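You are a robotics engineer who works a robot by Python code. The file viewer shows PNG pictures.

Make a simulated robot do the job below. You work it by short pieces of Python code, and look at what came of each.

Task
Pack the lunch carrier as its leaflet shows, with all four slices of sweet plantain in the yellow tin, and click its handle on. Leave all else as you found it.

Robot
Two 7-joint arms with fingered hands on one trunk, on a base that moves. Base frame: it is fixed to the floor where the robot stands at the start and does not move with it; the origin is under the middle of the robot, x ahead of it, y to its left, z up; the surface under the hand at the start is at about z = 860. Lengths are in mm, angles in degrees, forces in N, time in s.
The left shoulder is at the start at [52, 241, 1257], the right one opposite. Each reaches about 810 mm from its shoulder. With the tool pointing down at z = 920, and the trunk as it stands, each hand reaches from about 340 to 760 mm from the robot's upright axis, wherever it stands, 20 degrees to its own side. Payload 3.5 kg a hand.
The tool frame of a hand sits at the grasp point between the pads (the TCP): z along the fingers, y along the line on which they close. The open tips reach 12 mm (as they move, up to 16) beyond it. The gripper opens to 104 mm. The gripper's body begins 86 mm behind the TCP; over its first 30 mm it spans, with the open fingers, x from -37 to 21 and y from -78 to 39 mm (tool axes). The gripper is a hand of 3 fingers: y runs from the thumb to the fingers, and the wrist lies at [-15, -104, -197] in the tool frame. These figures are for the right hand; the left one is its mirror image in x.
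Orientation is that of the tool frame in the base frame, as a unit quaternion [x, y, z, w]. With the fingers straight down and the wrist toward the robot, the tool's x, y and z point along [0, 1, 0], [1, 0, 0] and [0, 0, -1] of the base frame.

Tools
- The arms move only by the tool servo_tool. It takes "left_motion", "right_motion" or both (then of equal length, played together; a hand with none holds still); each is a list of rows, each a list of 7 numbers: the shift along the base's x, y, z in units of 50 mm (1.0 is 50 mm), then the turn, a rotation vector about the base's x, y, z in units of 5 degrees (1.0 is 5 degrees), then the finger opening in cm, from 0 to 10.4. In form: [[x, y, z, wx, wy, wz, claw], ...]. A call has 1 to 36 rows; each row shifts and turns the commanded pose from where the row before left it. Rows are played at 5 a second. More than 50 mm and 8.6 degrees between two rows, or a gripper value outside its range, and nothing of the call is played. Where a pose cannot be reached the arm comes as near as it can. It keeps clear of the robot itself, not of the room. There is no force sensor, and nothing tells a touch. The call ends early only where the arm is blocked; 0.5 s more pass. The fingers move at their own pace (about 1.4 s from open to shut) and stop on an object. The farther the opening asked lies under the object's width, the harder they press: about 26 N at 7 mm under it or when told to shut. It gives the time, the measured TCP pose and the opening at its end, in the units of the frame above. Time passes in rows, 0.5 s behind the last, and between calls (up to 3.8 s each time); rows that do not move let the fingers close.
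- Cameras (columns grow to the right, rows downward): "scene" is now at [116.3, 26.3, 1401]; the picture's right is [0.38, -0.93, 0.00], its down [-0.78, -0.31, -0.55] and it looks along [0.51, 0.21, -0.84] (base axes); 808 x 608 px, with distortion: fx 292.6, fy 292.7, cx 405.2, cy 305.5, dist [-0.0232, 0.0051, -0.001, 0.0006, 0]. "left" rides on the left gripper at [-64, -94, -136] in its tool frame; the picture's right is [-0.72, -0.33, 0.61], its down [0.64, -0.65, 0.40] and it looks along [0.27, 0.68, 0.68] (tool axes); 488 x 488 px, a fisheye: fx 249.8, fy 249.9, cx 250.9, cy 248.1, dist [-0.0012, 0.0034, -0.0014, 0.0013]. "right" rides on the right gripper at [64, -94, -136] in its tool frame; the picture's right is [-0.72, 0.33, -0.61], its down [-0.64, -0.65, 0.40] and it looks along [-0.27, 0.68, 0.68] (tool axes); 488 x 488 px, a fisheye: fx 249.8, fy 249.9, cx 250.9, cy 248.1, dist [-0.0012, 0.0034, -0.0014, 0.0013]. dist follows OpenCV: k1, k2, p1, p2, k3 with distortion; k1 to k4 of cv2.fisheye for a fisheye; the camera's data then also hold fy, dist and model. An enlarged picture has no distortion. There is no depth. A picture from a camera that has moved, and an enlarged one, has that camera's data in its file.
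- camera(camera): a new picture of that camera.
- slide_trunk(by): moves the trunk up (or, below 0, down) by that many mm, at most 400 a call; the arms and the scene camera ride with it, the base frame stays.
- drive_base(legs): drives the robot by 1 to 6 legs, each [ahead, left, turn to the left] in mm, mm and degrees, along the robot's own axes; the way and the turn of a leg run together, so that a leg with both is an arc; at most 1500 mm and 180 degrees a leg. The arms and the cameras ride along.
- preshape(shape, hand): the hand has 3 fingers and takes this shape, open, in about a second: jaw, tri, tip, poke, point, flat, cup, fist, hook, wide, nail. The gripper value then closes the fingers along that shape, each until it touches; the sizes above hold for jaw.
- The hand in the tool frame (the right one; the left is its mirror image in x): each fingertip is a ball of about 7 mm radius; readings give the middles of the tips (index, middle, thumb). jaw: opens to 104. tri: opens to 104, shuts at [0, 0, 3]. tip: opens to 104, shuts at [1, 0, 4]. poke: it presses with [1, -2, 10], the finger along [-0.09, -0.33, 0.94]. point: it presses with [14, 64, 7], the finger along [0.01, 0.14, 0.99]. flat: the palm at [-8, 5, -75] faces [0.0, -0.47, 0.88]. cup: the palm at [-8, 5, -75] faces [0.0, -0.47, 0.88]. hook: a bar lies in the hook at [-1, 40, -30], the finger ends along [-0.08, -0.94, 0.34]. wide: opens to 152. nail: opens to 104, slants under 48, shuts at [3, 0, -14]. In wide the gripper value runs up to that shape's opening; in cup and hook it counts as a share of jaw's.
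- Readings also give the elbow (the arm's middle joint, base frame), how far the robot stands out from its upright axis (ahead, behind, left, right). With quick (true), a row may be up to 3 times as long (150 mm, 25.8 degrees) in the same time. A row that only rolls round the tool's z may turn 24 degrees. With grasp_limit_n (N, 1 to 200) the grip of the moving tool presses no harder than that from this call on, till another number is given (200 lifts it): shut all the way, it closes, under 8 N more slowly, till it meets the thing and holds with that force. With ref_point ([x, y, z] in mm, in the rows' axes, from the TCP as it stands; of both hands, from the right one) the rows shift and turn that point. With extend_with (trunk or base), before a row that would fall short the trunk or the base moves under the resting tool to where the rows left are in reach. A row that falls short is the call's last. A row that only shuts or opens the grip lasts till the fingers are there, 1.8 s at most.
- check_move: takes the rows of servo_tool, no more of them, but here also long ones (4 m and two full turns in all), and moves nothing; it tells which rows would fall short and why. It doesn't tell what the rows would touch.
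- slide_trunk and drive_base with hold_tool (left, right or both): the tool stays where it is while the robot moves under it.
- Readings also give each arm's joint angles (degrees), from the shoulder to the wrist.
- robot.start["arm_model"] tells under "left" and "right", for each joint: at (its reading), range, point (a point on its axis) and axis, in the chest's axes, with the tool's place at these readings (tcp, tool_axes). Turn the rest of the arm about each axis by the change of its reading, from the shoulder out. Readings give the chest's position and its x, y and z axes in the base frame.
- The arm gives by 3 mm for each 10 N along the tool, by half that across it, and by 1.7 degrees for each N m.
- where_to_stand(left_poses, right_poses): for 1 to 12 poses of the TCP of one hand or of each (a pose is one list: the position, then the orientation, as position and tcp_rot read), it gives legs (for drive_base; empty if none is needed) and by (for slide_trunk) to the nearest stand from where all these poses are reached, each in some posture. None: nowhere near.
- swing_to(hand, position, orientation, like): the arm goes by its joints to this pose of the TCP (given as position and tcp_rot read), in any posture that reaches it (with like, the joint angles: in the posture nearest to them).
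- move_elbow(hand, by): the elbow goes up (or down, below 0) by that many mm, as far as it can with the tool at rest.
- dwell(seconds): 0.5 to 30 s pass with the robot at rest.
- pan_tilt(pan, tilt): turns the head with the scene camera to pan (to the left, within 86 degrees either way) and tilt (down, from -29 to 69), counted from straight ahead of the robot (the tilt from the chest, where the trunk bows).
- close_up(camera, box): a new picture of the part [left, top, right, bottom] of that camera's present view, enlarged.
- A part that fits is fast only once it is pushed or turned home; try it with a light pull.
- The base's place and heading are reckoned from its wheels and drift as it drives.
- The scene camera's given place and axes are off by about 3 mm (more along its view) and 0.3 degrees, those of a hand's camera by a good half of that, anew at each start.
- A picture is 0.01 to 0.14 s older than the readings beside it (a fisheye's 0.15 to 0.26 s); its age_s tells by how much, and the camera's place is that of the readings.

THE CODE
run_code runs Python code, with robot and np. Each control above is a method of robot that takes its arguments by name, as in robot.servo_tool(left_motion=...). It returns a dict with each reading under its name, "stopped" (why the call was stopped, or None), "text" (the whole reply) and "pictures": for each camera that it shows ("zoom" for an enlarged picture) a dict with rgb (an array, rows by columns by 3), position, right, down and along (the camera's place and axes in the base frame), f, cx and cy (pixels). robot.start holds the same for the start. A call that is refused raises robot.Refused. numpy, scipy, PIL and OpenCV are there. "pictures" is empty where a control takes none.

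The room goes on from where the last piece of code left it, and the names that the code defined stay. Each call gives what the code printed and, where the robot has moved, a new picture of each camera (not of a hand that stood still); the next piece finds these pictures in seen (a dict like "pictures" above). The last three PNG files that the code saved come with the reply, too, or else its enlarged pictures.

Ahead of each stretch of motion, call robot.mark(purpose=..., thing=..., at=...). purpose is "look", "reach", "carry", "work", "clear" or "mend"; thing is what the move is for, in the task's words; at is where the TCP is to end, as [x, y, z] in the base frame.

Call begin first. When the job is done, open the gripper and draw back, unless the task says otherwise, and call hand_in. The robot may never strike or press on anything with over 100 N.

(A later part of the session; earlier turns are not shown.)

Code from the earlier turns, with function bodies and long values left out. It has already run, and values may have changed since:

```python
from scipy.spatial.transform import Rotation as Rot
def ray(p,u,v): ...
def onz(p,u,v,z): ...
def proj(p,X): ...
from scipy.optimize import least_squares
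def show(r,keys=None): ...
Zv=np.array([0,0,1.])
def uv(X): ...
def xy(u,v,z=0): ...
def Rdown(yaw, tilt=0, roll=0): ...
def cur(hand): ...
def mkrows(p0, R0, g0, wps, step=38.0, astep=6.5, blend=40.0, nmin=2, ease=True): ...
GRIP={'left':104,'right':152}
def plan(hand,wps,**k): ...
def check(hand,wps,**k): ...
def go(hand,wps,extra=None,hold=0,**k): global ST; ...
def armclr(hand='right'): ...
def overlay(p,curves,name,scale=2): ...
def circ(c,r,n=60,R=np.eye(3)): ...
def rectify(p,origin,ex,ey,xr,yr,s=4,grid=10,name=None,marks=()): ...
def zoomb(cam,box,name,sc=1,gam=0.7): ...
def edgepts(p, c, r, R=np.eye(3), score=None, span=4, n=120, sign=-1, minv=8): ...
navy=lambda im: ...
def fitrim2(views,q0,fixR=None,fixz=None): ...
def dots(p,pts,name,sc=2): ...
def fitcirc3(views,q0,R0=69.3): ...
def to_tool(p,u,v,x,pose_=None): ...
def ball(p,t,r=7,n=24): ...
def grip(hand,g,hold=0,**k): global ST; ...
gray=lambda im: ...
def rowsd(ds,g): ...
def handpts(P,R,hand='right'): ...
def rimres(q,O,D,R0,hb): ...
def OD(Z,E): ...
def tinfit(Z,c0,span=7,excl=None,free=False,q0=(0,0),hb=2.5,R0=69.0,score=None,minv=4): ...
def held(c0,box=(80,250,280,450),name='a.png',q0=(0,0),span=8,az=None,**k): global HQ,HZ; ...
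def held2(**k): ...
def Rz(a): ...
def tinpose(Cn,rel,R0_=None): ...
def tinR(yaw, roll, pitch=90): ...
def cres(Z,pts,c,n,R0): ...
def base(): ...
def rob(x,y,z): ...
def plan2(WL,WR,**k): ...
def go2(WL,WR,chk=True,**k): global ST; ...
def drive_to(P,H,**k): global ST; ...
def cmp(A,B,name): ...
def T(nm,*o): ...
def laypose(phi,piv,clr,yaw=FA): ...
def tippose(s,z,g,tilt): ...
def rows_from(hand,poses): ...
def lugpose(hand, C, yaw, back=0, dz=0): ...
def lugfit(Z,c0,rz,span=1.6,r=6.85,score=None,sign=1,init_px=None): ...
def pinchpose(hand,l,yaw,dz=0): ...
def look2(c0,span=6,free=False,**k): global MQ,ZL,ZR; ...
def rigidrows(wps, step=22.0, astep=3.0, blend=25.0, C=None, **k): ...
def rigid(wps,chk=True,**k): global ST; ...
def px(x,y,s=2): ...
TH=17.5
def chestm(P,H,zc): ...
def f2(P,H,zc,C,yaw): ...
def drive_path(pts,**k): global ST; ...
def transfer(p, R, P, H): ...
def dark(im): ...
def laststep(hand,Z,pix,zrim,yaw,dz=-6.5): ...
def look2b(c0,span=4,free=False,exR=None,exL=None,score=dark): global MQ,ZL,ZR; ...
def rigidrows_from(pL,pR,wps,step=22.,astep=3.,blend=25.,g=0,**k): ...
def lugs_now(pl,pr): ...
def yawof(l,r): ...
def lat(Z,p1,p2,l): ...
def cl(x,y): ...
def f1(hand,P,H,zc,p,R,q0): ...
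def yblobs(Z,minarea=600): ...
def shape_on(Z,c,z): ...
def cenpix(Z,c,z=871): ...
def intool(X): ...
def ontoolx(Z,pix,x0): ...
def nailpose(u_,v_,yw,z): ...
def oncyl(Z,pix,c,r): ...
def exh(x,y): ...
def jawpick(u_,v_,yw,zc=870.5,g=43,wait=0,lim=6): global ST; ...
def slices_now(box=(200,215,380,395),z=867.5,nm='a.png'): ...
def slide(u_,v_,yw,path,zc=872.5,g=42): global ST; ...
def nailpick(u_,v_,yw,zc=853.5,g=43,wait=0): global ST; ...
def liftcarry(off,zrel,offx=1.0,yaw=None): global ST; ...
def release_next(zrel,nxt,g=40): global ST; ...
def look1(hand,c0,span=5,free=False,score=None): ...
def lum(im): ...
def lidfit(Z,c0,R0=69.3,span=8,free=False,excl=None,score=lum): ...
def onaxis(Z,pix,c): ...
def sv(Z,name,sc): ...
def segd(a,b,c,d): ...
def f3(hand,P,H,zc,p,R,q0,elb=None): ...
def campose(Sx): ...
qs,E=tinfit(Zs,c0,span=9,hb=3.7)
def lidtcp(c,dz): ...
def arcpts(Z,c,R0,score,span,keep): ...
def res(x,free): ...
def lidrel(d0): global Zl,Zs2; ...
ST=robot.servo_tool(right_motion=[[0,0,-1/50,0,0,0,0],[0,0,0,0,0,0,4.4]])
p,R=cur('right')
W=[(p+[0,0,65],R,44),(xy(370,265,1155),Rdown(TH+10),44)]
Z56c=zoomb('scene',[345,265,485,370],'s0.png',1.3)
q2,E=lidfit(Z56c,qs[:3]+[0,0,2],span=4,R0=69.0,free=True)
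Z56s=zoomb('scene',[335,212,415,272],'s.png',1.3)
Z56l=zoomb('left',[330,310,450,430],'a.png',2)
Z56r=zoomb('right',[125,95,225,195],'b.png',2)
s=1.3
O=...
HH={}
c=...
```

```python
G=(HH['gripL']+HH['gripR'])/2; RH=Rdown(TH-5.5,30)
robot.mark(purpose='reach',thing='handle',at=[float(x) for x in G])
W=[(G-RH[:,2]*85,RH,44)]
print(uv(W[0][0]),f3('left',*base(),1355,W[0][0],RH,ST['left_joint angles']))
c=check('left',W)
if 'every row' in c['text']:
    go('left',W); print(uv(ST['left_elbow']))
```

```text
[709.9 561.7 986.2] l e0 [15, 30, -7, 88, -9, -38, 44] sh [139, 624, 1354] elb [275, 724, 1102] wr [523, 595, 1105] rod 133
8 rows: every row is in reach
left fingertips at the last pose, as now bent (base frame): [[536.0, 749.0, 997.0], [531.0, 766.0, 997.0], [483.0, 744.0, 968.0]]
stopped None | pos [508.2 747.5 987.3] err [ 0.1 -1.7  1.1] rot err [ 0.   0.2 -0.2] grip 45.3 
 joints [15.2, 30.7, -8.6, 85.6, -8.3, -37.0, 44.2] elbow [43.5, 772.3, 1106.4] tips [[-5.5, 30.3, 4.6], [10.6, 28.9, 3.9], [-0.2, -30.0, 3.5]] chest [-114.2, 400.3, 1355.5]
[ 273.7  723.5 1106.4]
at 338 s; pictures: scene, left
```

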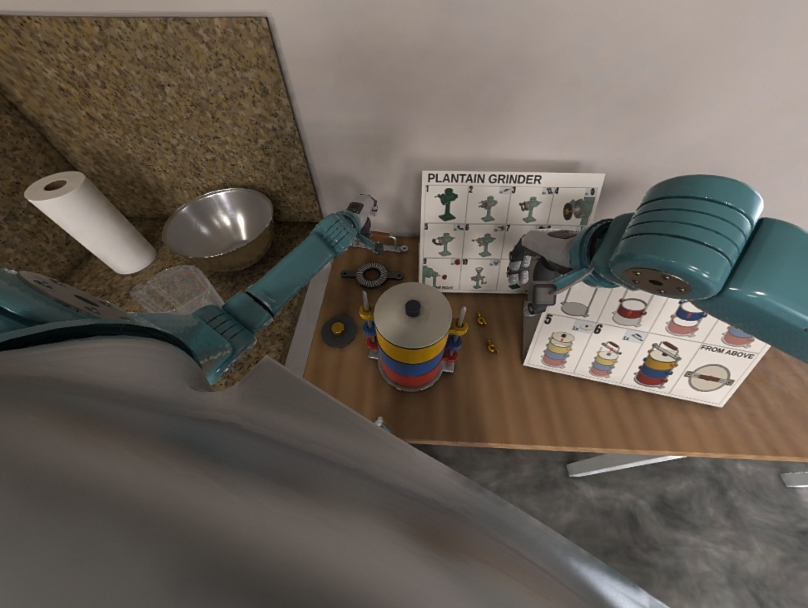

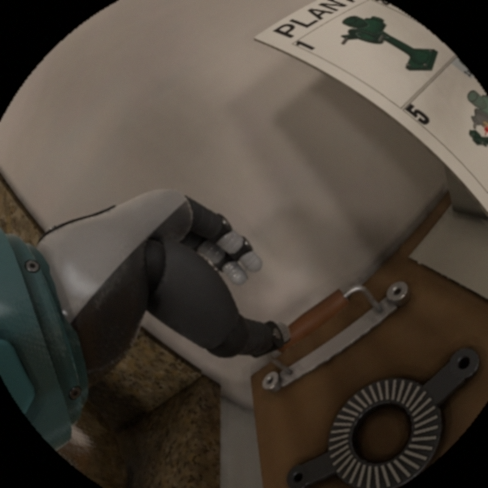

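```python
Z57l=zoomb('left',[250,255,420,425],'a.png',2)
Z57r=zoomb('right',[105,55,245,195],'b.png',2)
```

```text
at 338 s; pictures: a.png, b.png
```

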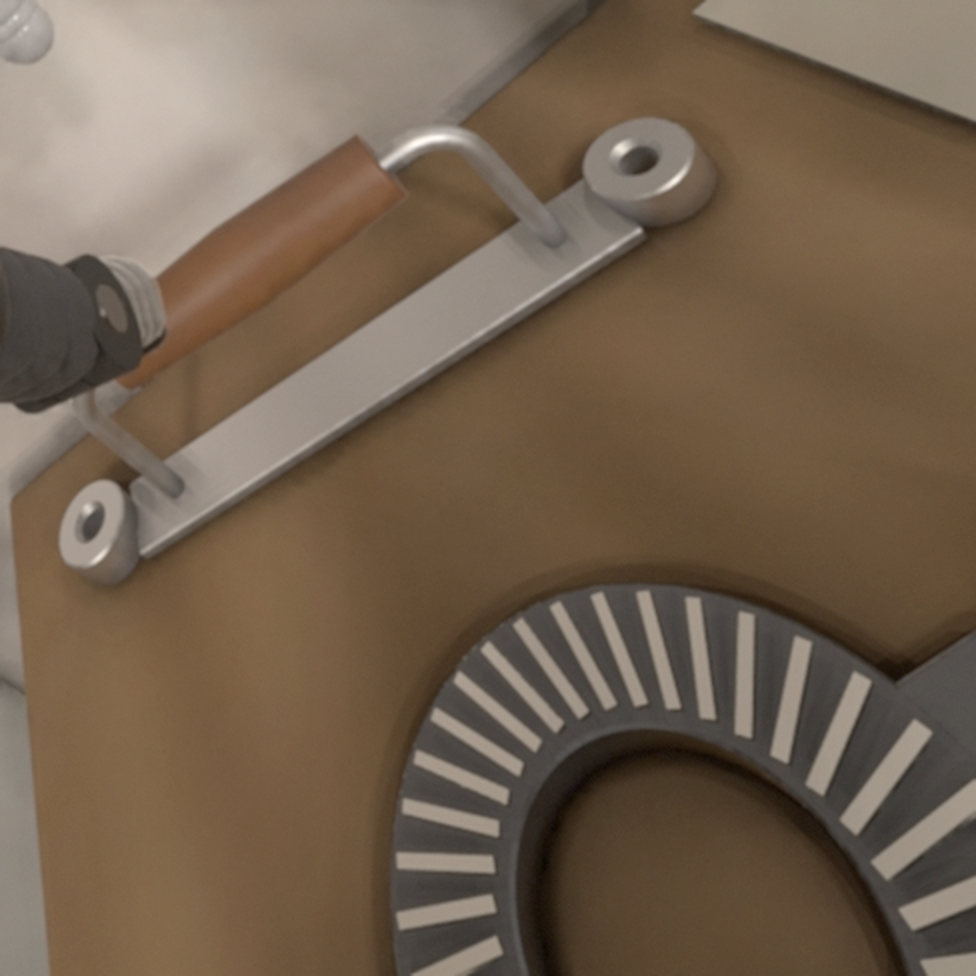

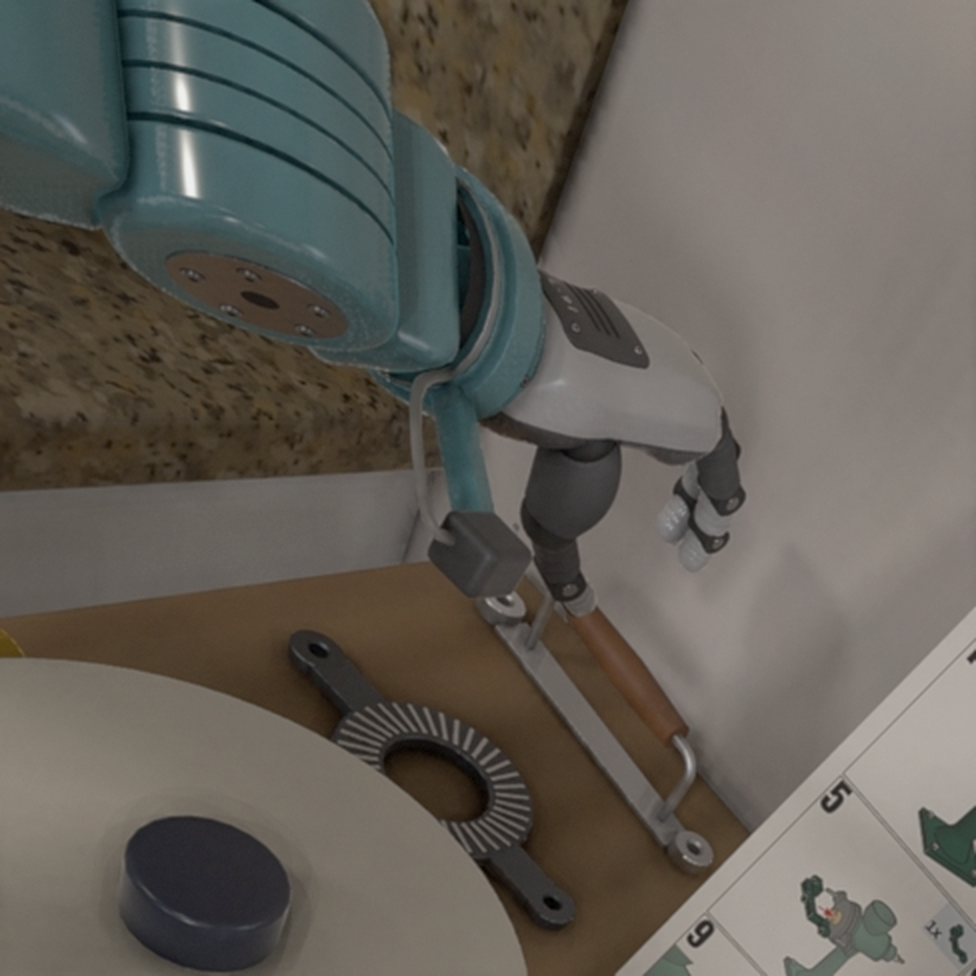

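```python
O2={'ringL':(92,521),'ringR':(634,157),'gripR':(383,169),'postL':(172,488),'postR':(552,235)}
H2={}
for k,a in O2.items(): H2[k]=T(k,(Z56l,*px(*O[k][1])),(Z57l,*px(*a)))
print(np.linalg.norm(H2['ringL']-H2['ringR']))
for z in (868,870,872,874):
    a=onz(Z57l,*px(*O2['ringL']),z); b_=onz(Z57l,*px(*O2['ringR']),z); c=(a+b_)/2
    e=(a-b_)/np.linalg.norm(a-b_); n=np.cross(e,Zv)
    def onplane(Z,q):
        o,d=ray(Z,*q); X=o+d*((c-o)@n)/(d@n); return np.array([(X-c)@e,X[2]-z]).round(1)
    print(z,np.linalg.norm(a-b_).round(1),uv(c),yawof(a,b_)-TH,'gripR',onplane(Z57l,px(383,169)),'mid',onplane(Z57l,px(240,268)),'posts',onplane(Z57l,px(172,488)),onplane(Z57l,px(552,235)))
```

```text
ringL [531.3 845.9 868.7] table [761.1 647.  868.7] [0.3, 0.3]
ringR [568.5 675.1 870. ] table [745.3 472.9 870. ] [0.2, 0.2]
gripR [560.  719.1 907.3] table [750.3 517.4 907.3] [0.2, 0.2]
postL [534.9 818.6 866. ] table [756.3 619.8 866. ] [0.5, 0.5]
postR [562.  700.5 865. ] table [746.7 499.1 865. ] [0.3, 0.3]
174.81094261123425
868 175.6 [754.7 559.9 868. ] -4.843442408070118 gripR [-42.4  38.6] mid [ 1.  39.7] posts [62.7 -6. ] [-61.4  -5.8]
870 173.8 [752.6 559.3 870. ] -4.843442408070107 gripR [-42.   38.2] mid [ 1.  39.3] posts [62.1 -5.9] [-60.7  -5.8]
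872 171.9 [750.5 558.8 872. ] -4.8434424080700875 gripR [-41.5  37.8] mid [ 1.  38.9] posts [61.4 -5.8] [-60.1  -5.7]
874 170.1 [748.4 558.3 874. ] -4.843442408070059 gripR [-41.1  37.4] mid [ 1.  38.5] posts [60.7 -5.8] [-59.4  -5.6]
at 338 s; pictures: none, as the robot has not moved
```

```python
G=xy(751.3,559,909.5); RH=Rdown(TH-4.9,30)
tgt=G-RH@np.array([1,-0.3,0.5])
W=[(tgt,RH,40)]
c=check('left',W,step=25)
if 'every row' in c['text']:
    go('left',W,step=25); print(uv(ST['left_elbow']))
    Z58l=zoomb('left',[190,200,390,400],'a.png',2); Z58r=zoomb('right',[125,85,225,185],'b.png',2)
```

```text
6 rows: every row is in reach
left fingertips at the last pose, as now bent (base frame): [[576.0, 760.0, 920.0], [572.0, 777.0, 920.0], [524.0, 754.0, 891.0]]
stopped None | pos [548.7 759.1 909.3] err [ 0.   1.  -0.8] rot err [-0.4 -0.4  0.2] grip 41.5 
 joints [25.9, 20.7, -4.4, 54.0, -22.5, -15.9, 47.6] elbow [92.5, 716.6, 1110.4] tips [[-5.7, 27.9, 4.8], [11.0, 26.5, 3.8], [0.3, -29.1, 2.9]] chest [-114.2, 400.2, 1355.5]
[ 303.7  655.6 1110.4]
at 340 s; pictures: scene, left, a.png, b.png
```

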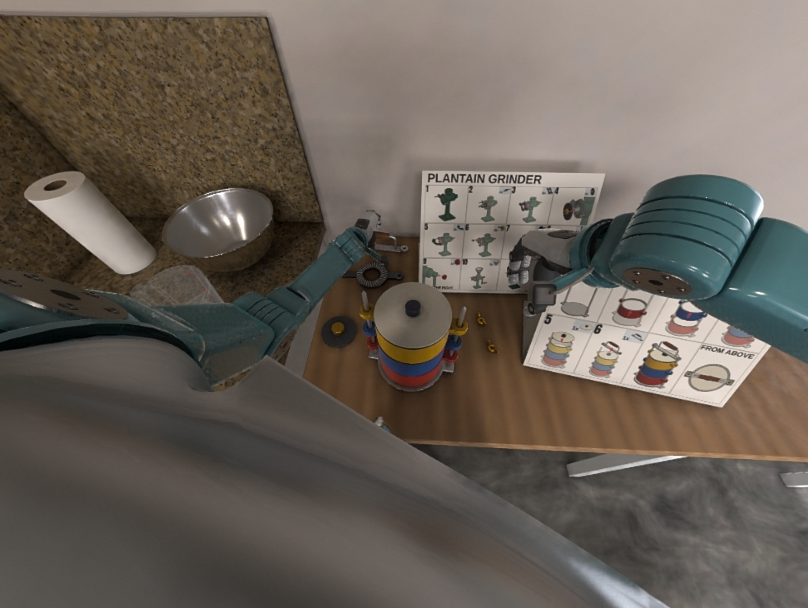

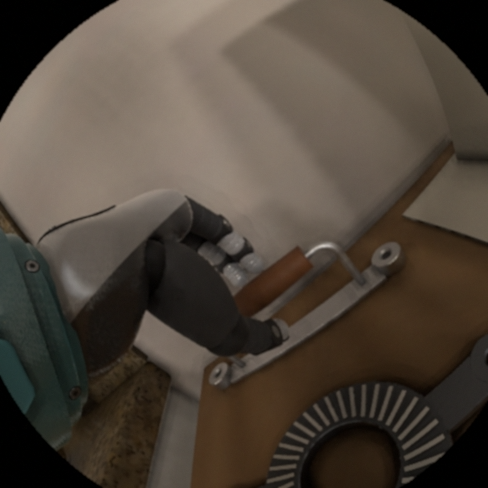

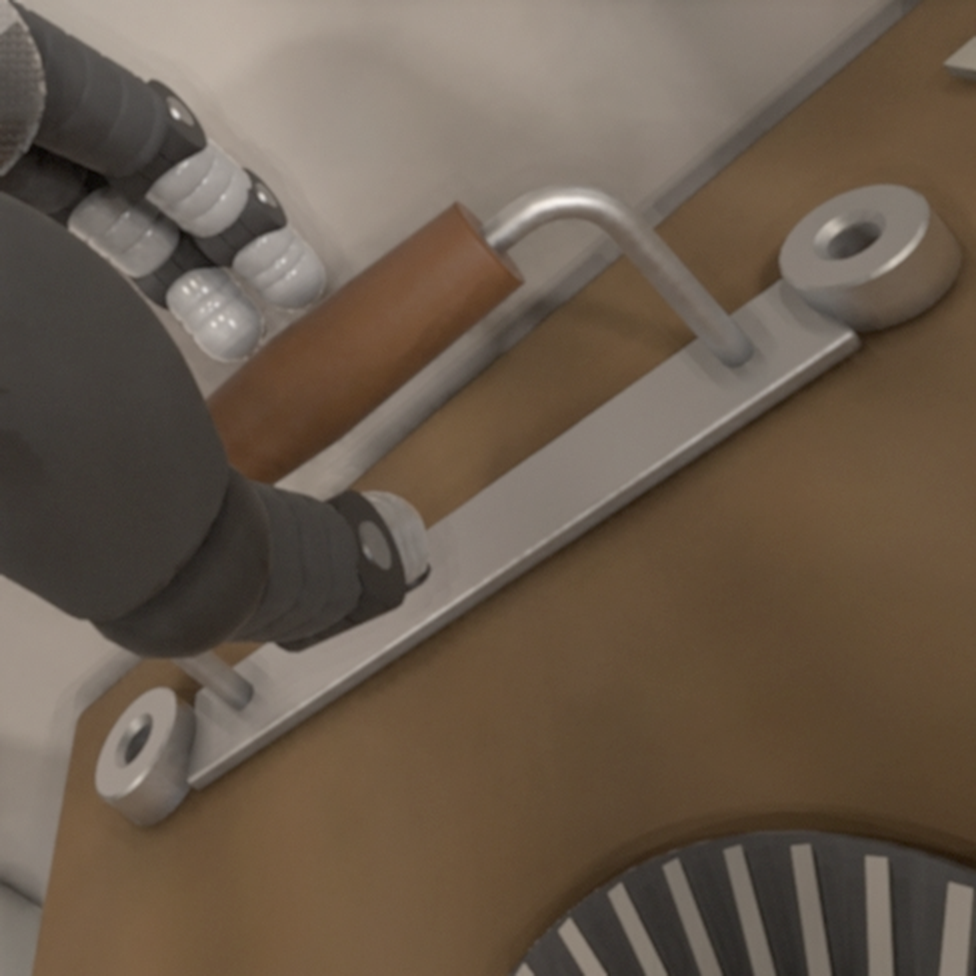

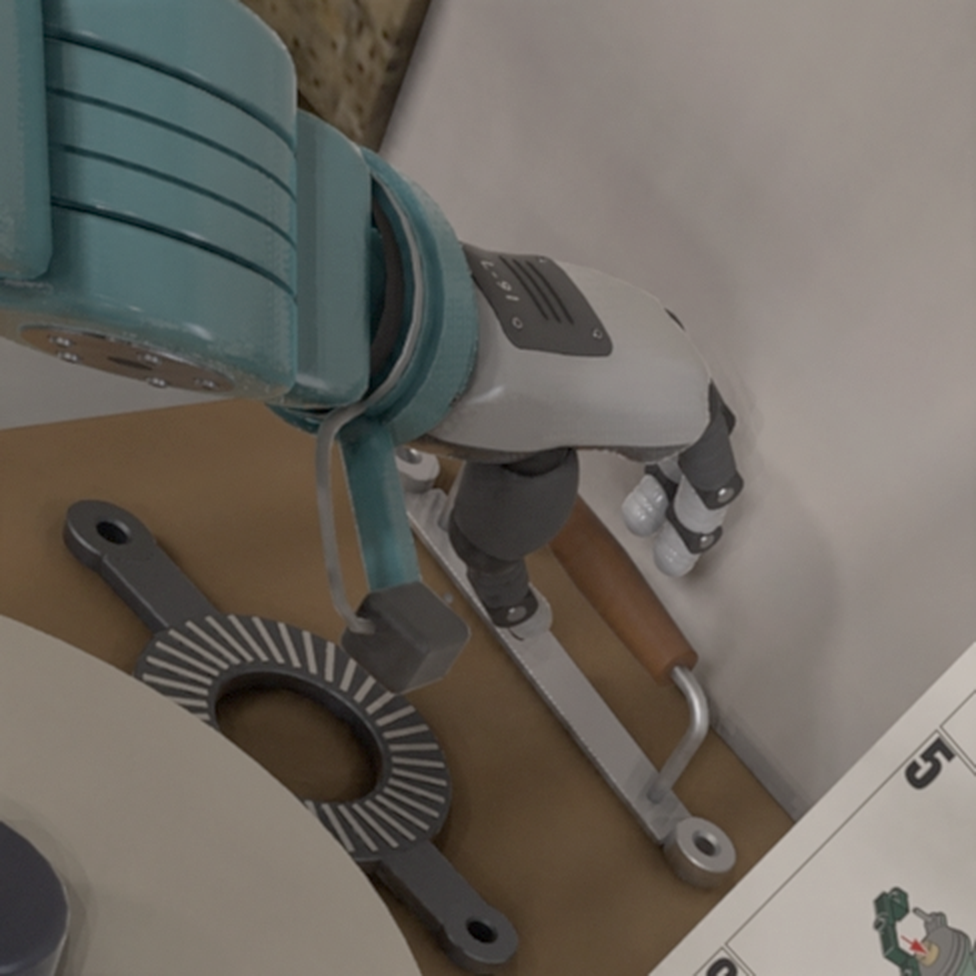

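```python
p,R=cur('left')
O3={'ringL':(135,738),'ringR':(850,234),'gripR':(489,243),'postL':(240,697),'postR':(737,352)}
for k,a in O3.items():
    X=T(k,(Z56l,*px(*O[k][1])),(Z57l,*px(*O2[k])),(Z58l,*px(*a))); print('   tool',R.T@(X-p))
for z in (868,870,872):
    a=onz(Z58l,*px(*O3['ringL']),z); b_=onz(Z58l,*px(*O3['ringR']),z); c=(a+b_)/2
    e=(a-b_)/np.linalg.norm(a-b_); n=np.cross(e,Zv)
    o,d=ray(Z58l,*px(*O3['gripR'])); X=o+d*((c-o)@n)/(d@n)
    print(z,np.linalg.norm(a-b_).round(1),'grip centre in tool',R.T@(c+[0,0,X[2]-z]-p),R.T@e, X[2]-z)
tips=np.array(ST['left_fingertips'])@R.T+p
dots(Z58l,proj(Z58l,tips),'a.png',2)
```

```text
ringL [530.2 844.6 870.8] table [759.6 646.1 870.8] [0.6, 0.6, 0.5]
   tool [ 87.8 -18.4  33.1]
ringR [568.4 674.8 870.3] table [745.  472.7 870.3] [0.5, 0.1, 0.6]
   tool [-86.3 -19.5  34.5]
gripR [558.  718.3 909.8] table [748.2 517.3 909.8] [0.3, 0.7, 0.5]
   tool [-41.8   0.2  -0.1]
postL [535.2 818.9 865.4] table [756.7 620.  865.4] [0.5, 0.4, 0.1]
   tool [ 61.6 -21.9  37.5]
postR [562.9 700.5 863.9] table [747.5 498.8 863.9] [0.5, 0.3, 0.4]
   tool [-59.9 -22.3  40.1]
868 179.6 grip centre in tool [2.2 3.6 3.1] [ 1.  0. -0.] 40.40312782689034
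870 176.4 grip centre in tool [1.  1.8 0.6] [ 1.  0. -0.] 39.672510687163594
872 173.1 grip centre in tool [-0.2 -0.  -1.9] [ 1.  0. -0.] 38.94189354743685
at 340 s; pictures: a.png
```

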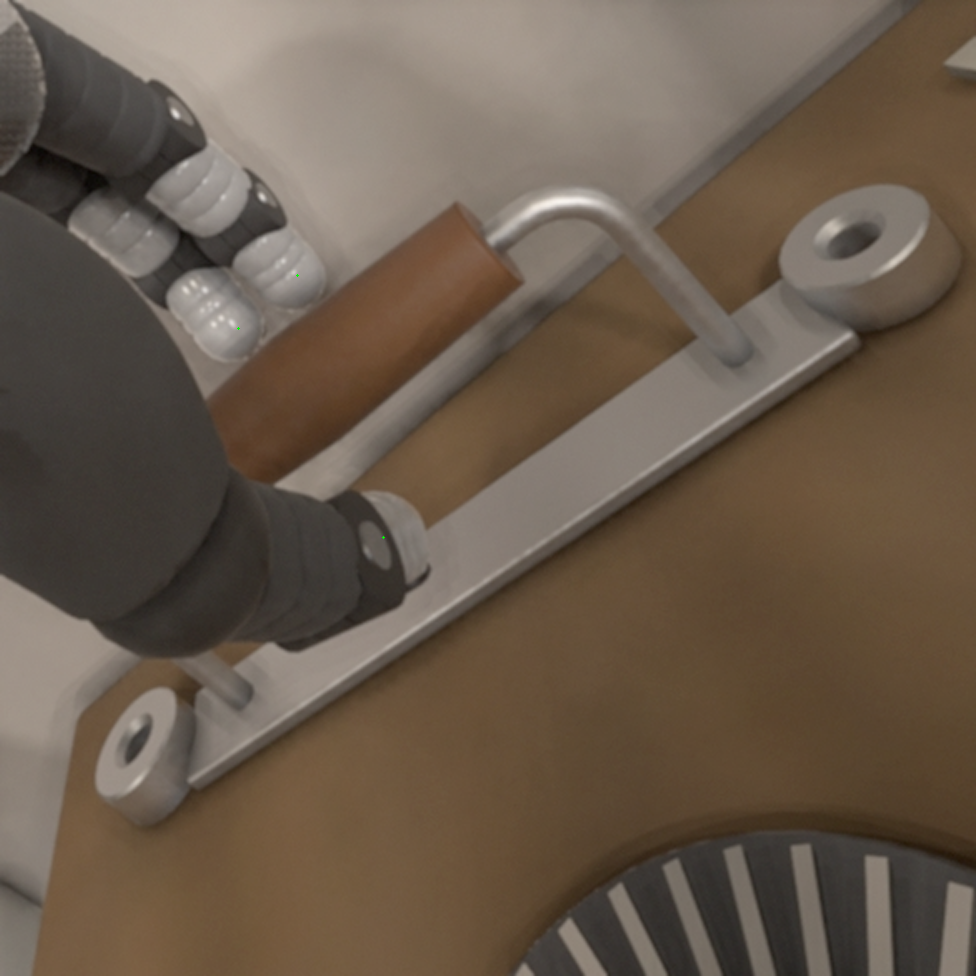

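```python
grip('left',0,grasp_limit_n=16)
robot.mark(purpose='carry',thing='handle',at=[float(x) for x in xy(385,426,1135)])
ST=robot.servo_tool(left_motion=rowsd([xy(-2,0,7),xy(-6,0,14),xy(-10,0,20)],0)); show(ST,['left_pos','left_grip','left_finger','left_tcp'])
Z59l=zoomb('left',[190,200,410,420],'a.png',2); Z59r=zoomb('right',[125,85,225,185],'b.png',2)
```

```text
stopped None t 341.7 pos [547.1, 760.1, 908.8] grip 17.8 tips [[-6.3, 14.5, 3.7], [10.8, 13.8, 3.2], [-0.8, -14.7, 2.4]]
stopped None
left_position [532.7, 754.3, 949.2]
left_tcp_rot [0.603, 0.755, 0.202, 0.164]
left_grip_width 16.6
left_fingertips [[-6.1, 14.3, 4.0], [10.8, 13.8, 3.2], [-0.8, -14.7, 2.4]]
at 343 s; pictures: scene, left, a.png, b.png
```

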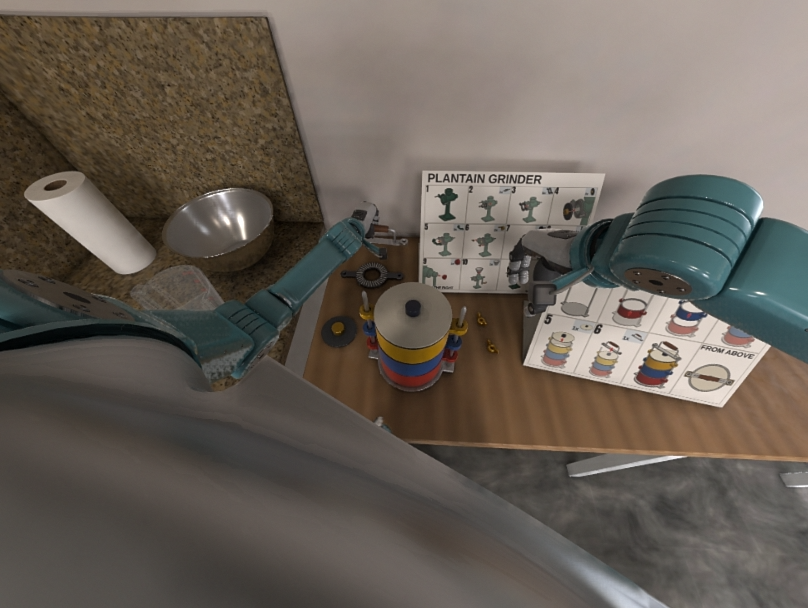

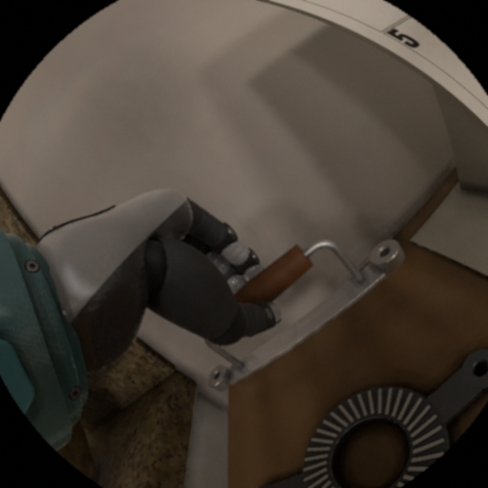

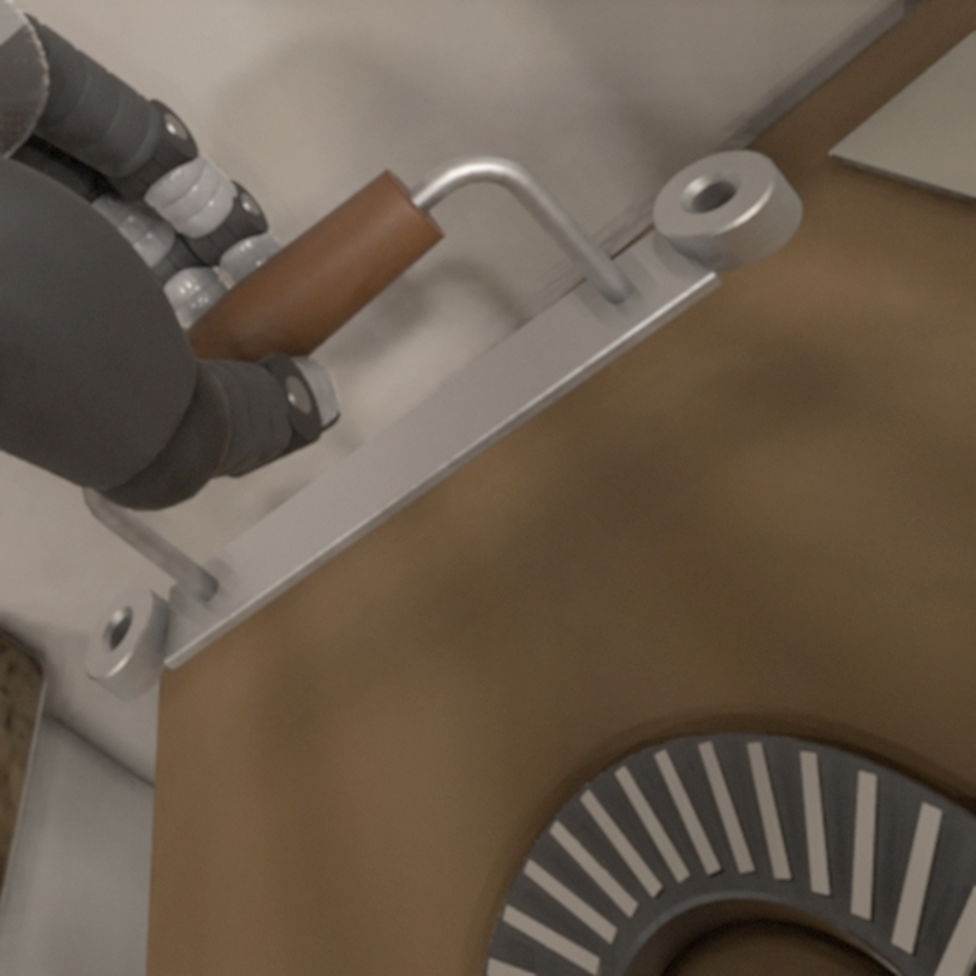

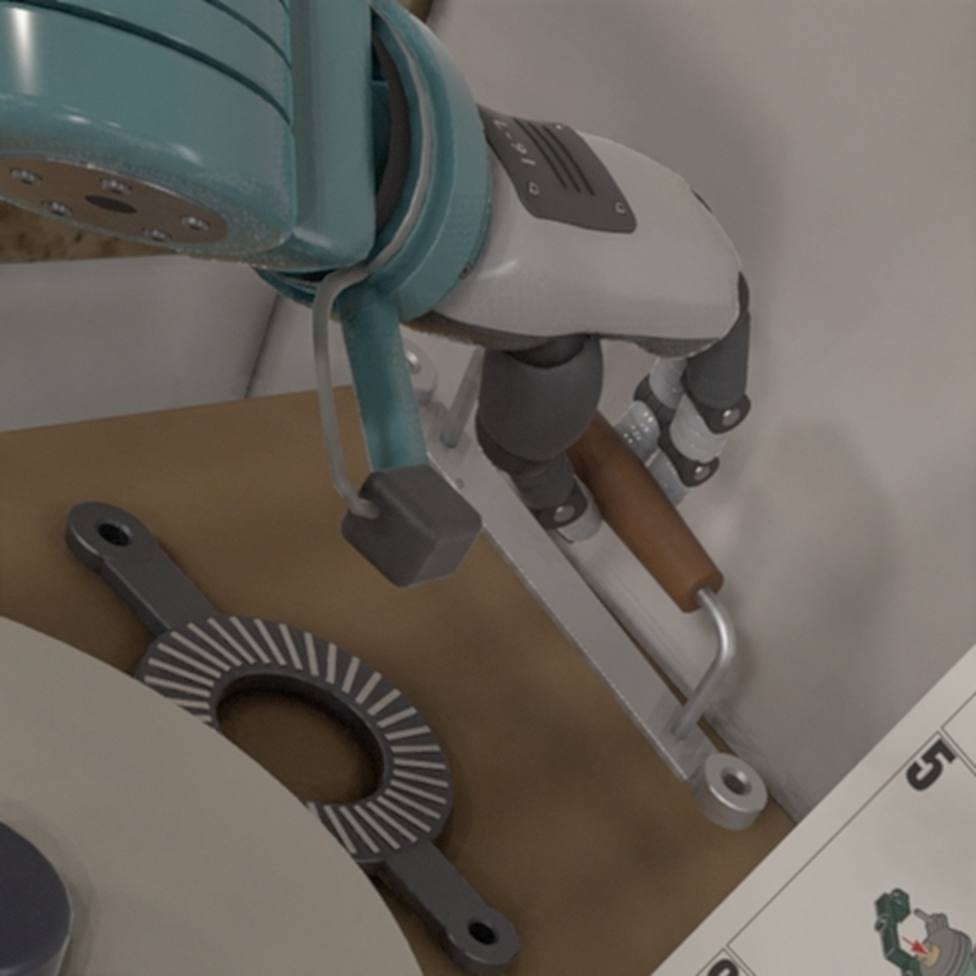

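```python
def Rcard(phi,yaw=-10,lean=28):
    y=np.array([np.cos(np.radians(lean)),0,-np.sin(np.radians(lean))]); d=np.array([-np.sin(np.radians(lean)),0,-np.cos(np.radians(lean))])
    z=d*np.cos(np.radians(phi))+np.array([0,-1.,0])*np.sin(np.radians(phi)); x=np.cross(y,z)
    return Rz(TH+yaw)@np.stack([x,y,z],1)
qL=[17.6,49,0.9,124.5,16.5,-75.6,39.8]; qR=ST['right_joint angles']
for (u,v,h) in [(-80,430,-8),(-100,430,-15),(-120,430,-25),(-100,380,-10),(-130,400,-20),(-130,350,-10)]:
    P=xy(u,v); H=TH+h; print((u,v,h))
    for z in (1175,1125): print('   place',f3('left',P,H,1355,xy(384,425,z),Rdown(TH-7.5,30),qL))
    print('   leaf',f3('right',P,H,1355,xy(440,146,960),Rcard(35),[55,20,-82,87,30,-48,59]))
    print('   leaf',f3('right',P,H,1355,xy(380,146,960),Rcard(35,-4),[55,20,-82,87,30,-48,59]))
```

```text
(-80, 430, -8)
   place l e0 [31, 7, -47, 132, -24, -98, 39] sh [-5, 664, 1354] elb [155, 659, 1097] wr [198, 465, 1294] rod 249
   place l e0 [22, 9, -47, 128, -29, -88, 42] sh [-5, 664, 1354] elb [116, 673, 1076] wr [198, 465, 1244] rod 245
   leaf r e0 [70, 9, -85, 47, 43, -85, 27] sh [-72, 188, 1354] elb [203, 132, 1238] wr [445, 247, 1159] rod 271
   leaf r e0 [69, 22, -91, 77, 44, -91, 37] sh [-72, 188, 1354] elb [179, 63, 1238] wr [375, 247, 1159] rod 268
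(-100, 430, -15)
   place l e0 [30, 13, -42, 134, -23, -100, 41] sh [3, 653, 1354] elb [164, 661, 1097] wr [198, 465, 1294] rod 245
   place l e0 [21, 14, -42, 131, -28, -90, 44] sh [3, 653, 1354] elb [125, 678, 1078] wr [198, 465, 1244] rod 243
   leaf r e13 [72, -14, -83, 11, 41, -70, 13] sh [-121, 189, 1354] elb [164, 217, 1255] wr [427, 244, 1163] rod 272
   leaf r e0 [70, 7, -90, 58, 42, -85, 27] sh [-121, 189, 1354] elb [145, 106, 1236] wr [375, 247, 1159] rod 268
(-120, 430, -25)
   place l e0 [26, 22, -33, 140, -22, -103, 43] sh [20, 632, 1354] elb [181, 665, 1099] wr [198, 465, 1294] rod 238
   place l e0 [16, 22, -33, 137, -27, -92, 47] sh [20, 632, 1354] elb [142, 686, 1082] wr [198, 465, 1244] rod 240
   leaf r e53 [72, -22, -83, 11, 38, -62, 12] sh [-183, 196, 1354] elb [104, 217, 1259] wr [370, 236, 1172] rod 283
   leaf r e7 [70, -23, -81, 12, 36, -68, 7] sh [-183, 196, 1354] elb [102, 221, 1254] wr [365, 246, 1161] rod 271
(-100, 380, -10)
   place l e0 [28, 17, -38, 137, -16, -96, 39] sh [-17, 612, 1354] elb [140, 657, 1098] wr [198, 465, 1294] rod 255
   place l e0 [19, 18, -38, 133, -21, -85, 41] sh [-17, 612, 1354] elb [99, 669, 1080] wr [198, 465, 1244] rod 248
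   leaf r e4 [71, -15, -79, 12, 38, -75, 17] sh [-100, 138, 1354] elb [180, 193, 1253] wr [439, 246, 1161] rod 272
   leaf r e0 [69, 9, -90, 63, 43, -90, 34] sh [-100, 138, 1354] elb [170, 72, 1233] wr [375, 247, 1159] rod 268
(-130, 400, -20)
   place l e0 [26, 23, -32, 138, -16, -98, 42] sh [-8, 614, 1354] elb [155, 665, 1103] wr [198, 465, 1294] rod 251
   place l e0 [17, 23, -32, 135, -21, -87, 45] sh [-8, 614, 1354] elb [116, 680, 1085] wr [198, 465, 1244] rod 246
   leaf r e48 [72, -21, -84, 11, 40, -65, 14] sh [-172, 162, 1354] elb [113, 199, 1259] wr [377, 233, 1172] rod 285
   leaf r e3 [70, -21, -81, 12, 36, -71, 10] sh [-172, 162, 1354] elb [110, 205, 1253] wr [371, 247, 1160] rod 270
(-130, 350, -10)
   place l e0 [29, 22, -32, 134, -8, -90, 39] sh [-47, 582, 1354] elb [113, 655, 1107] wr [198, 465, 1294] rod 266
   place l e0 [20, 23, -32, 131, -13, -80, 41] sh [-47, 582, 1354] elb [76, 663, 1089] wr [198, 465, 1244] rod 251
   leaf r e27 [72, -17, -84, 11, 42, -71, 19] sh [-130, 108, 1354] elb [149, 174, 1257] wr [407, 236, 1168] rod 280
   leaf r e0 [69, -2, -87, 44, 41, -86, 28] sh [-130, 108, 1354] elb [149, 101, 1235] wr [375, 247, 1159] rod 268
at 343 s; pictures: none, as the robot has not moved
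```

```python
PA=xy(-65,430); HA=TH-4
RP=Rdown(TH-7.5,30)
WL=[(xy(695,556,1080),Rdown(TH-6,30),0),(xy(590,530,1182),RP,0)]
WR=[(xy(385,215,1130),Rdown(TH+25),44),(xy(390,200,1080),Rdown(TH+35),44)]
print(f3('left',PA,HA,1355,WL[-1][0],RP,qL)); print(f3('left',*base(),1355,WL[-1][0],RP,qL)); print(f3('right',PA,HA,1355,WR[-1][0],WR[-1][1],qR))
GRIP['left']=0
go2(WL,WR)
```

```text
l e0 [46, 15, -29, 98, 3, -68, 30] sh [-6, 669, 1354] elb [217, 717, 1154] wr [404, 570, 1301] rod 195
l e0 [16, 43, -7, 135, 6, -83, 44] sh [139, 624, 1354] elb [296, 774, 1143] wr [404, 570, 1301] rod 197
r e0 [70, 59, -77, 114, 66, -53, 18] sh [-40, 189, 1354] elb [111, -66, 1290] wr [313, 128, 1277] rod 428
stopped None t 345.3 chest [-114.3, 400.2, 1357.2]
left [ 401.1  681.7 1182.3] err [-2.2 -1.2  0.3] [ 0.3 -0.3  0.4] grip 15.8 [15.0, 39.8, -5.1, 133.9, 4.0, -82.7, 41.1] elbow [45.9, 814.4, 1133.6]
right [ 312.6  305.5 1079.6] err [ 0.8 -2.5 -0.4] [ 0.  -0.3 -0.2] grip 43.6 [72.4, 33.4, -80.2, 104.7, 67.1, -56.1, 10.8] elbow [102.3, -18.7, 1268.3]
at 345 s; pictures: scene, right, left
```

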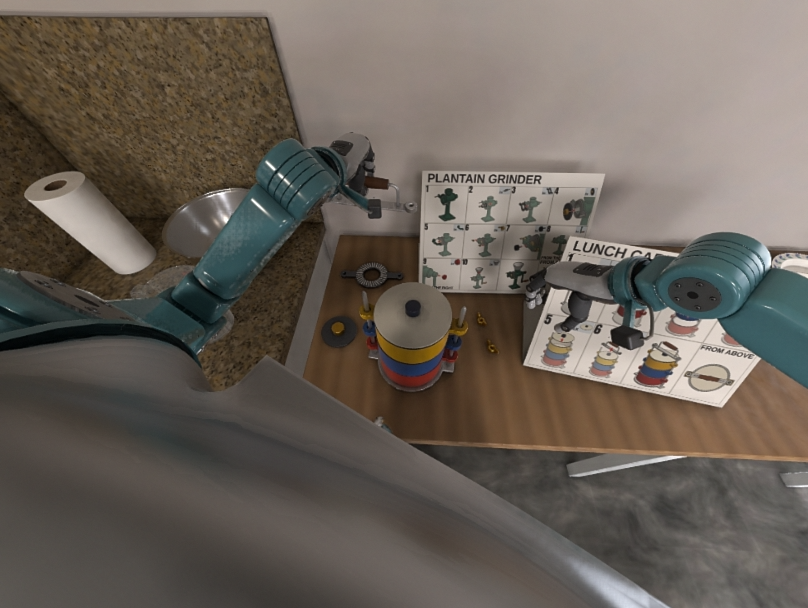

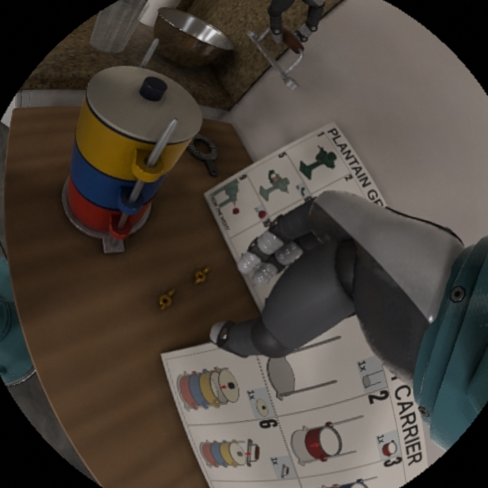

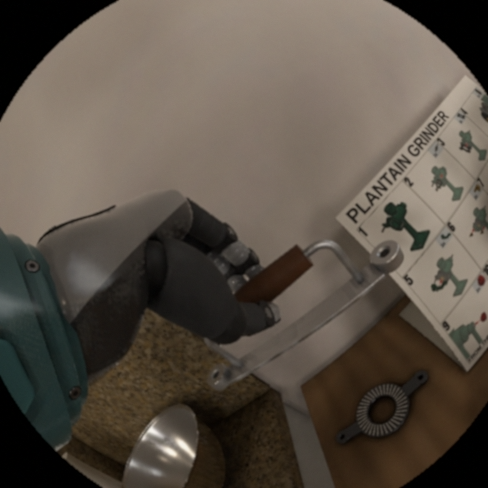

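```python
S60=seen['scene']; R60=seen['right']
drive_path([(PA,HA)],hold_tool='both')
show(ST,['position','elbow','grip_width','heading','joint'])
```

```text
legs [[-61.9, -9.3, 21.4]] stopped None base table [-62.4 431.6] heading table -4.199999999999999 t 348.9
stopped None
left_position [403.9, 680.9, 1181.0]
left_grip_width 15.8
left_joint angles [46.0, 15.9, -30.2, 96.4, 3.7, -67.1, 31.1]
left_elbow [-13.0, 749.5, 1158.7]
right_position [312.5, 303.5, 1079.0]
right_grip_width 43.6
right_joint angles [69.1, 57.6, -76.4, 111.7, 66.3, -53.0, 17.3]
right_elbow [121.7, -33.3, 1289.6]
robot x, y, heading [-189.3, 392.9, 13.3]
chest position [-175.8, 391.9, 1355.5]
at 349 s; pictures: scene
```

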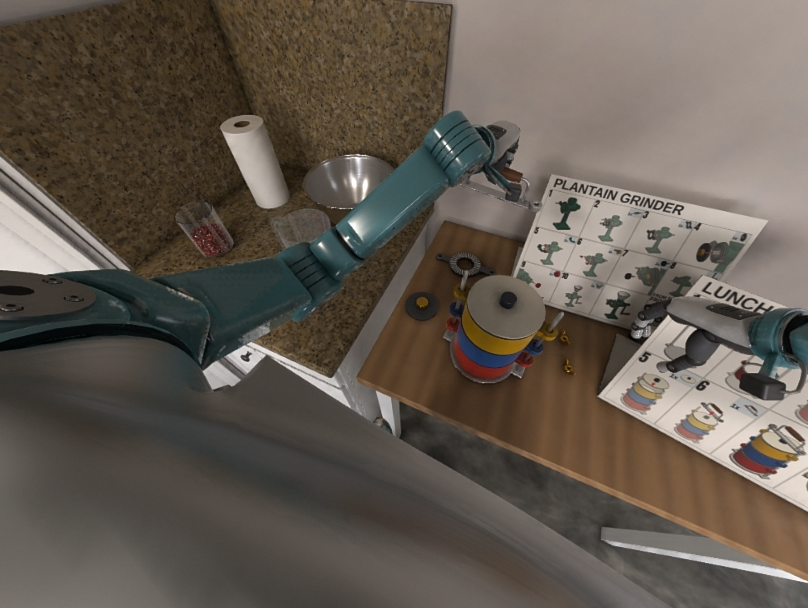

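```python
S61=seen['scene']
Z61s=zoomb('scene',[440,250,580,355],'s.png',1.3)
Z61r=zoomb('right',[75,20,235,180],'b.png',2)
Z61l=zoomb('left',[190,200,410,420],'a.png',2)
```

```text
at 349 s; pictures: s.png, b.png, a.png
```

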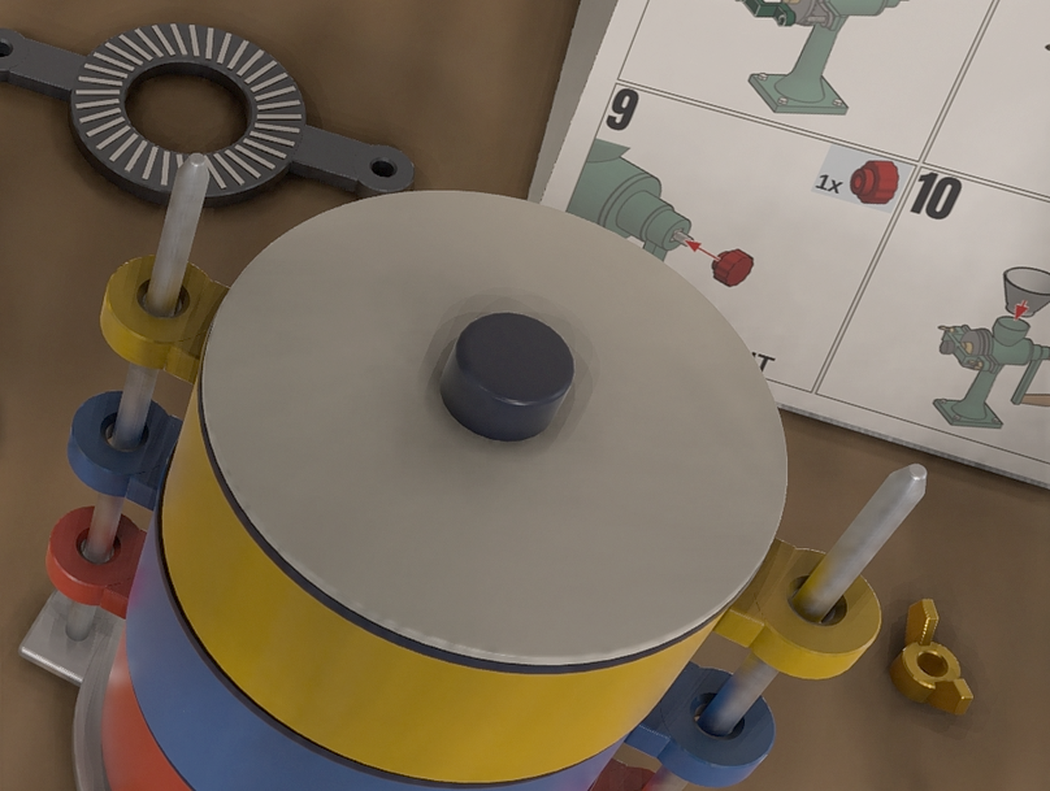

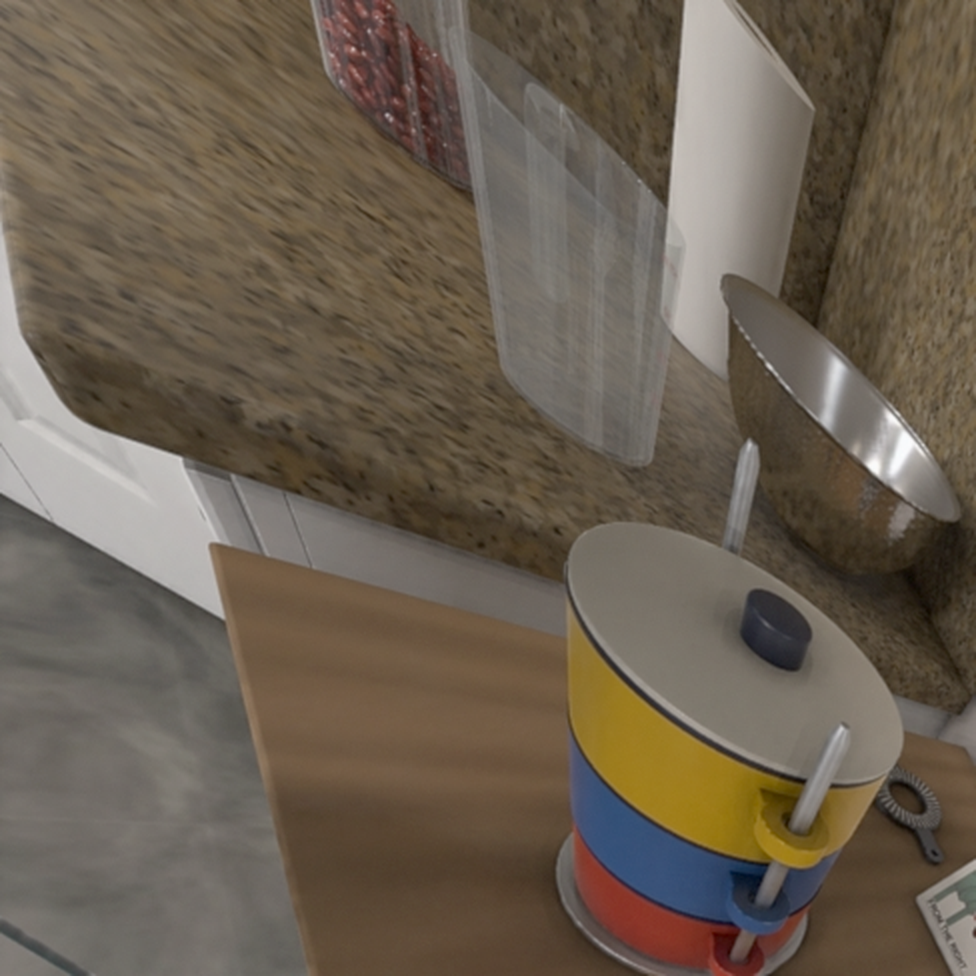

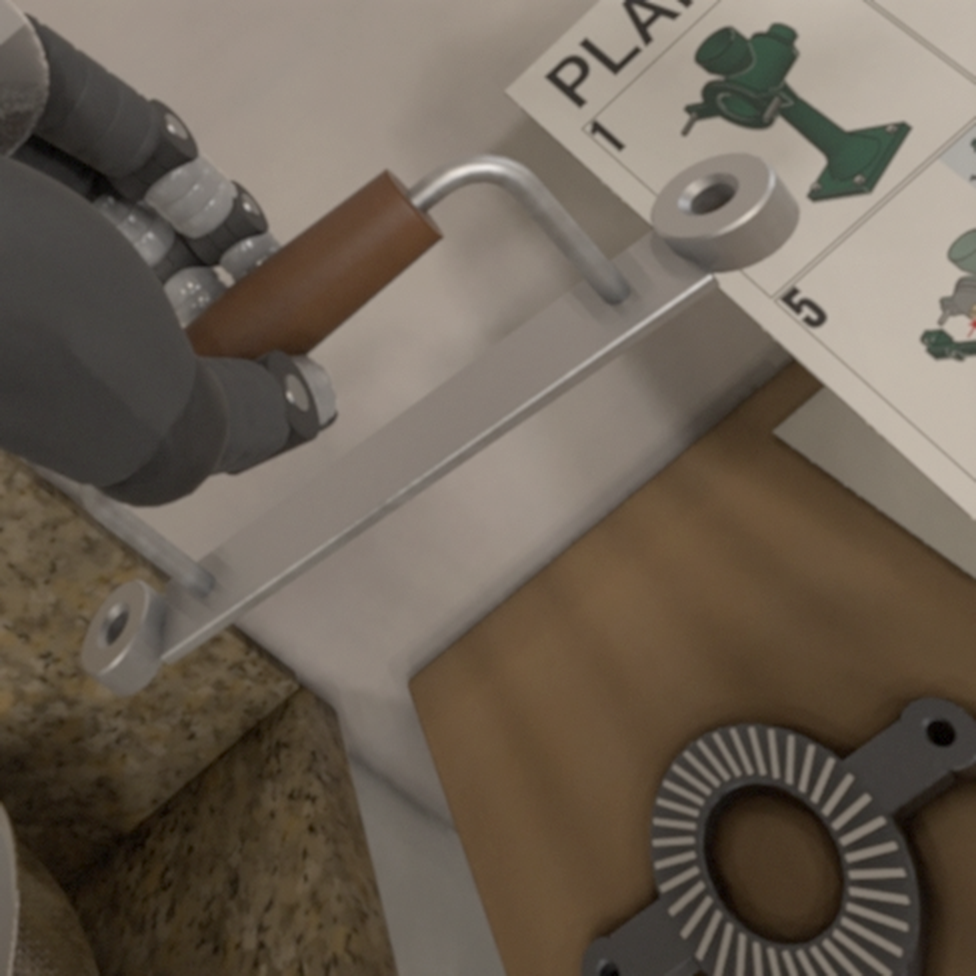

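```python
s=1.3
TL=T('tipL',(Z61s,*px(197,158,s)),(Z61r,*px(750,441))); TR=T('tipR',(Z61s,*px(916,471,s)),(Z61r,*px(844,727)))
KN=T('knob',(Z61s,*px(515,355,s)),(Z61r,*px(779,615)))
print(np.linalg.norm(TL-TR),yawof(TL,TR)-TH,uv((TL+TR)/2))
# handle model from the picture in which it stood on the table
z0=872.4
a=onz(Z58l,*px(135,738),z0); b_=onz(Z58l,*px(850,234),z0); c=(a+b_)/2; e=(a-b_)/np.linalg.norm(a-b_); n=np.cross(e,Zv)
Rh0=np.stack([e,-n,Zv],1)
def onpl(q):
    o,d=ray(Z58l,*px(*q)); return o+d*((c-o)@n)/(d@n)
MOD={'ringL':a,'ringR':b_,'gripR':onpl((489,243)),'postL':onpl((240,697)),'postR':onpl((737,352))}
zb=(MOD['postL'][2]+MOD['postR'][2])/2
MOD['barR']=onz(Z58l,*px(857,337),zb); MOD['barL']=onz(Z58l,*px(190,783),zb)
MOD={k:Rh0.T@(v-c) for k,v in MOD.items()}; print({k:v.round(1).tolist() for k,v in MOD.items()},np.linalg.det(Rh0))
def hpose(Z,obs,c0,R0):
    M=np.array([MOD[k] for k in obs]); Q=np.array([px(*obs[k]) for k in obs])
    def res(x): return (proj(Z,x[:3]+M@(Rot.from_rotvec(x[3:]).as_matrix()@R0).T)-Q).ravel()
    s=least_squares(res,np.r_[c0,0,0,0]); print('res',s.fun.round(1)); return s.x[:3],Rot.from_rotvec(s.x[3:]).as_matrix()@R0
p,R=cur('left')
hc,hR=hpose(Z61l,{'ringL':(116,622),'ringR':(710,196),'gripR':(415,205),'postL':(202,583),'postR':(618,292),'barR':(714,275),'barL':(163,657)},p-[0,0,38],Rh0)
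HCt=R.T@(hc-p); HRt=R.T@hR
print('in tool',HCt,'up axis',hR[:,2].round(3),'x',hR[:,0].round(3),'yaw',yawof(hc+hR[:,0],hc)-TH)
```

```text
tipL [ 224.2  607.2 1103.7] table [ 396.4  511.7 1103.7] [2.4, 2.4]
tipR [ 257.7  438.2 1104.2] table [ 377.5  340.4 1104.2] [2.0, 2.0]
knob [ 241.3  522.4 1084.6] table [ 387.2  425.7 1084.6] [2.5, 2.5]
172.29680041684486 -6.292810134637014 [ 386.9  426.  1103.9]
{'ringL': [86.2, 0.0, 0.0], 'ringR': [-86.2, 0.0, 0.0], 'gripR': [-41.9, -0.0, 38.8], 'postL': [61.0, -0.0, -6.5], 'postR': [-60.3, 0.0, -6.3], 'barR': [-75.7, 13.4, -6.4], 'barL': [73.6, 13.2, -6.4]} 0.9999999999999999
res [-0.4 -0.6 -0.8 -0.8  0.2 -1.   1.   0.7 -0.9 -0.1  0.9  1.7  0.1  0.2]
in tool [ -1.1 -18.6  29.4] up axis [-0. -0.  1.] x [-0.2  1.   0. ] yaw -6.366387873966923
at 349 s; pictures: none, as the robot has not moved
```

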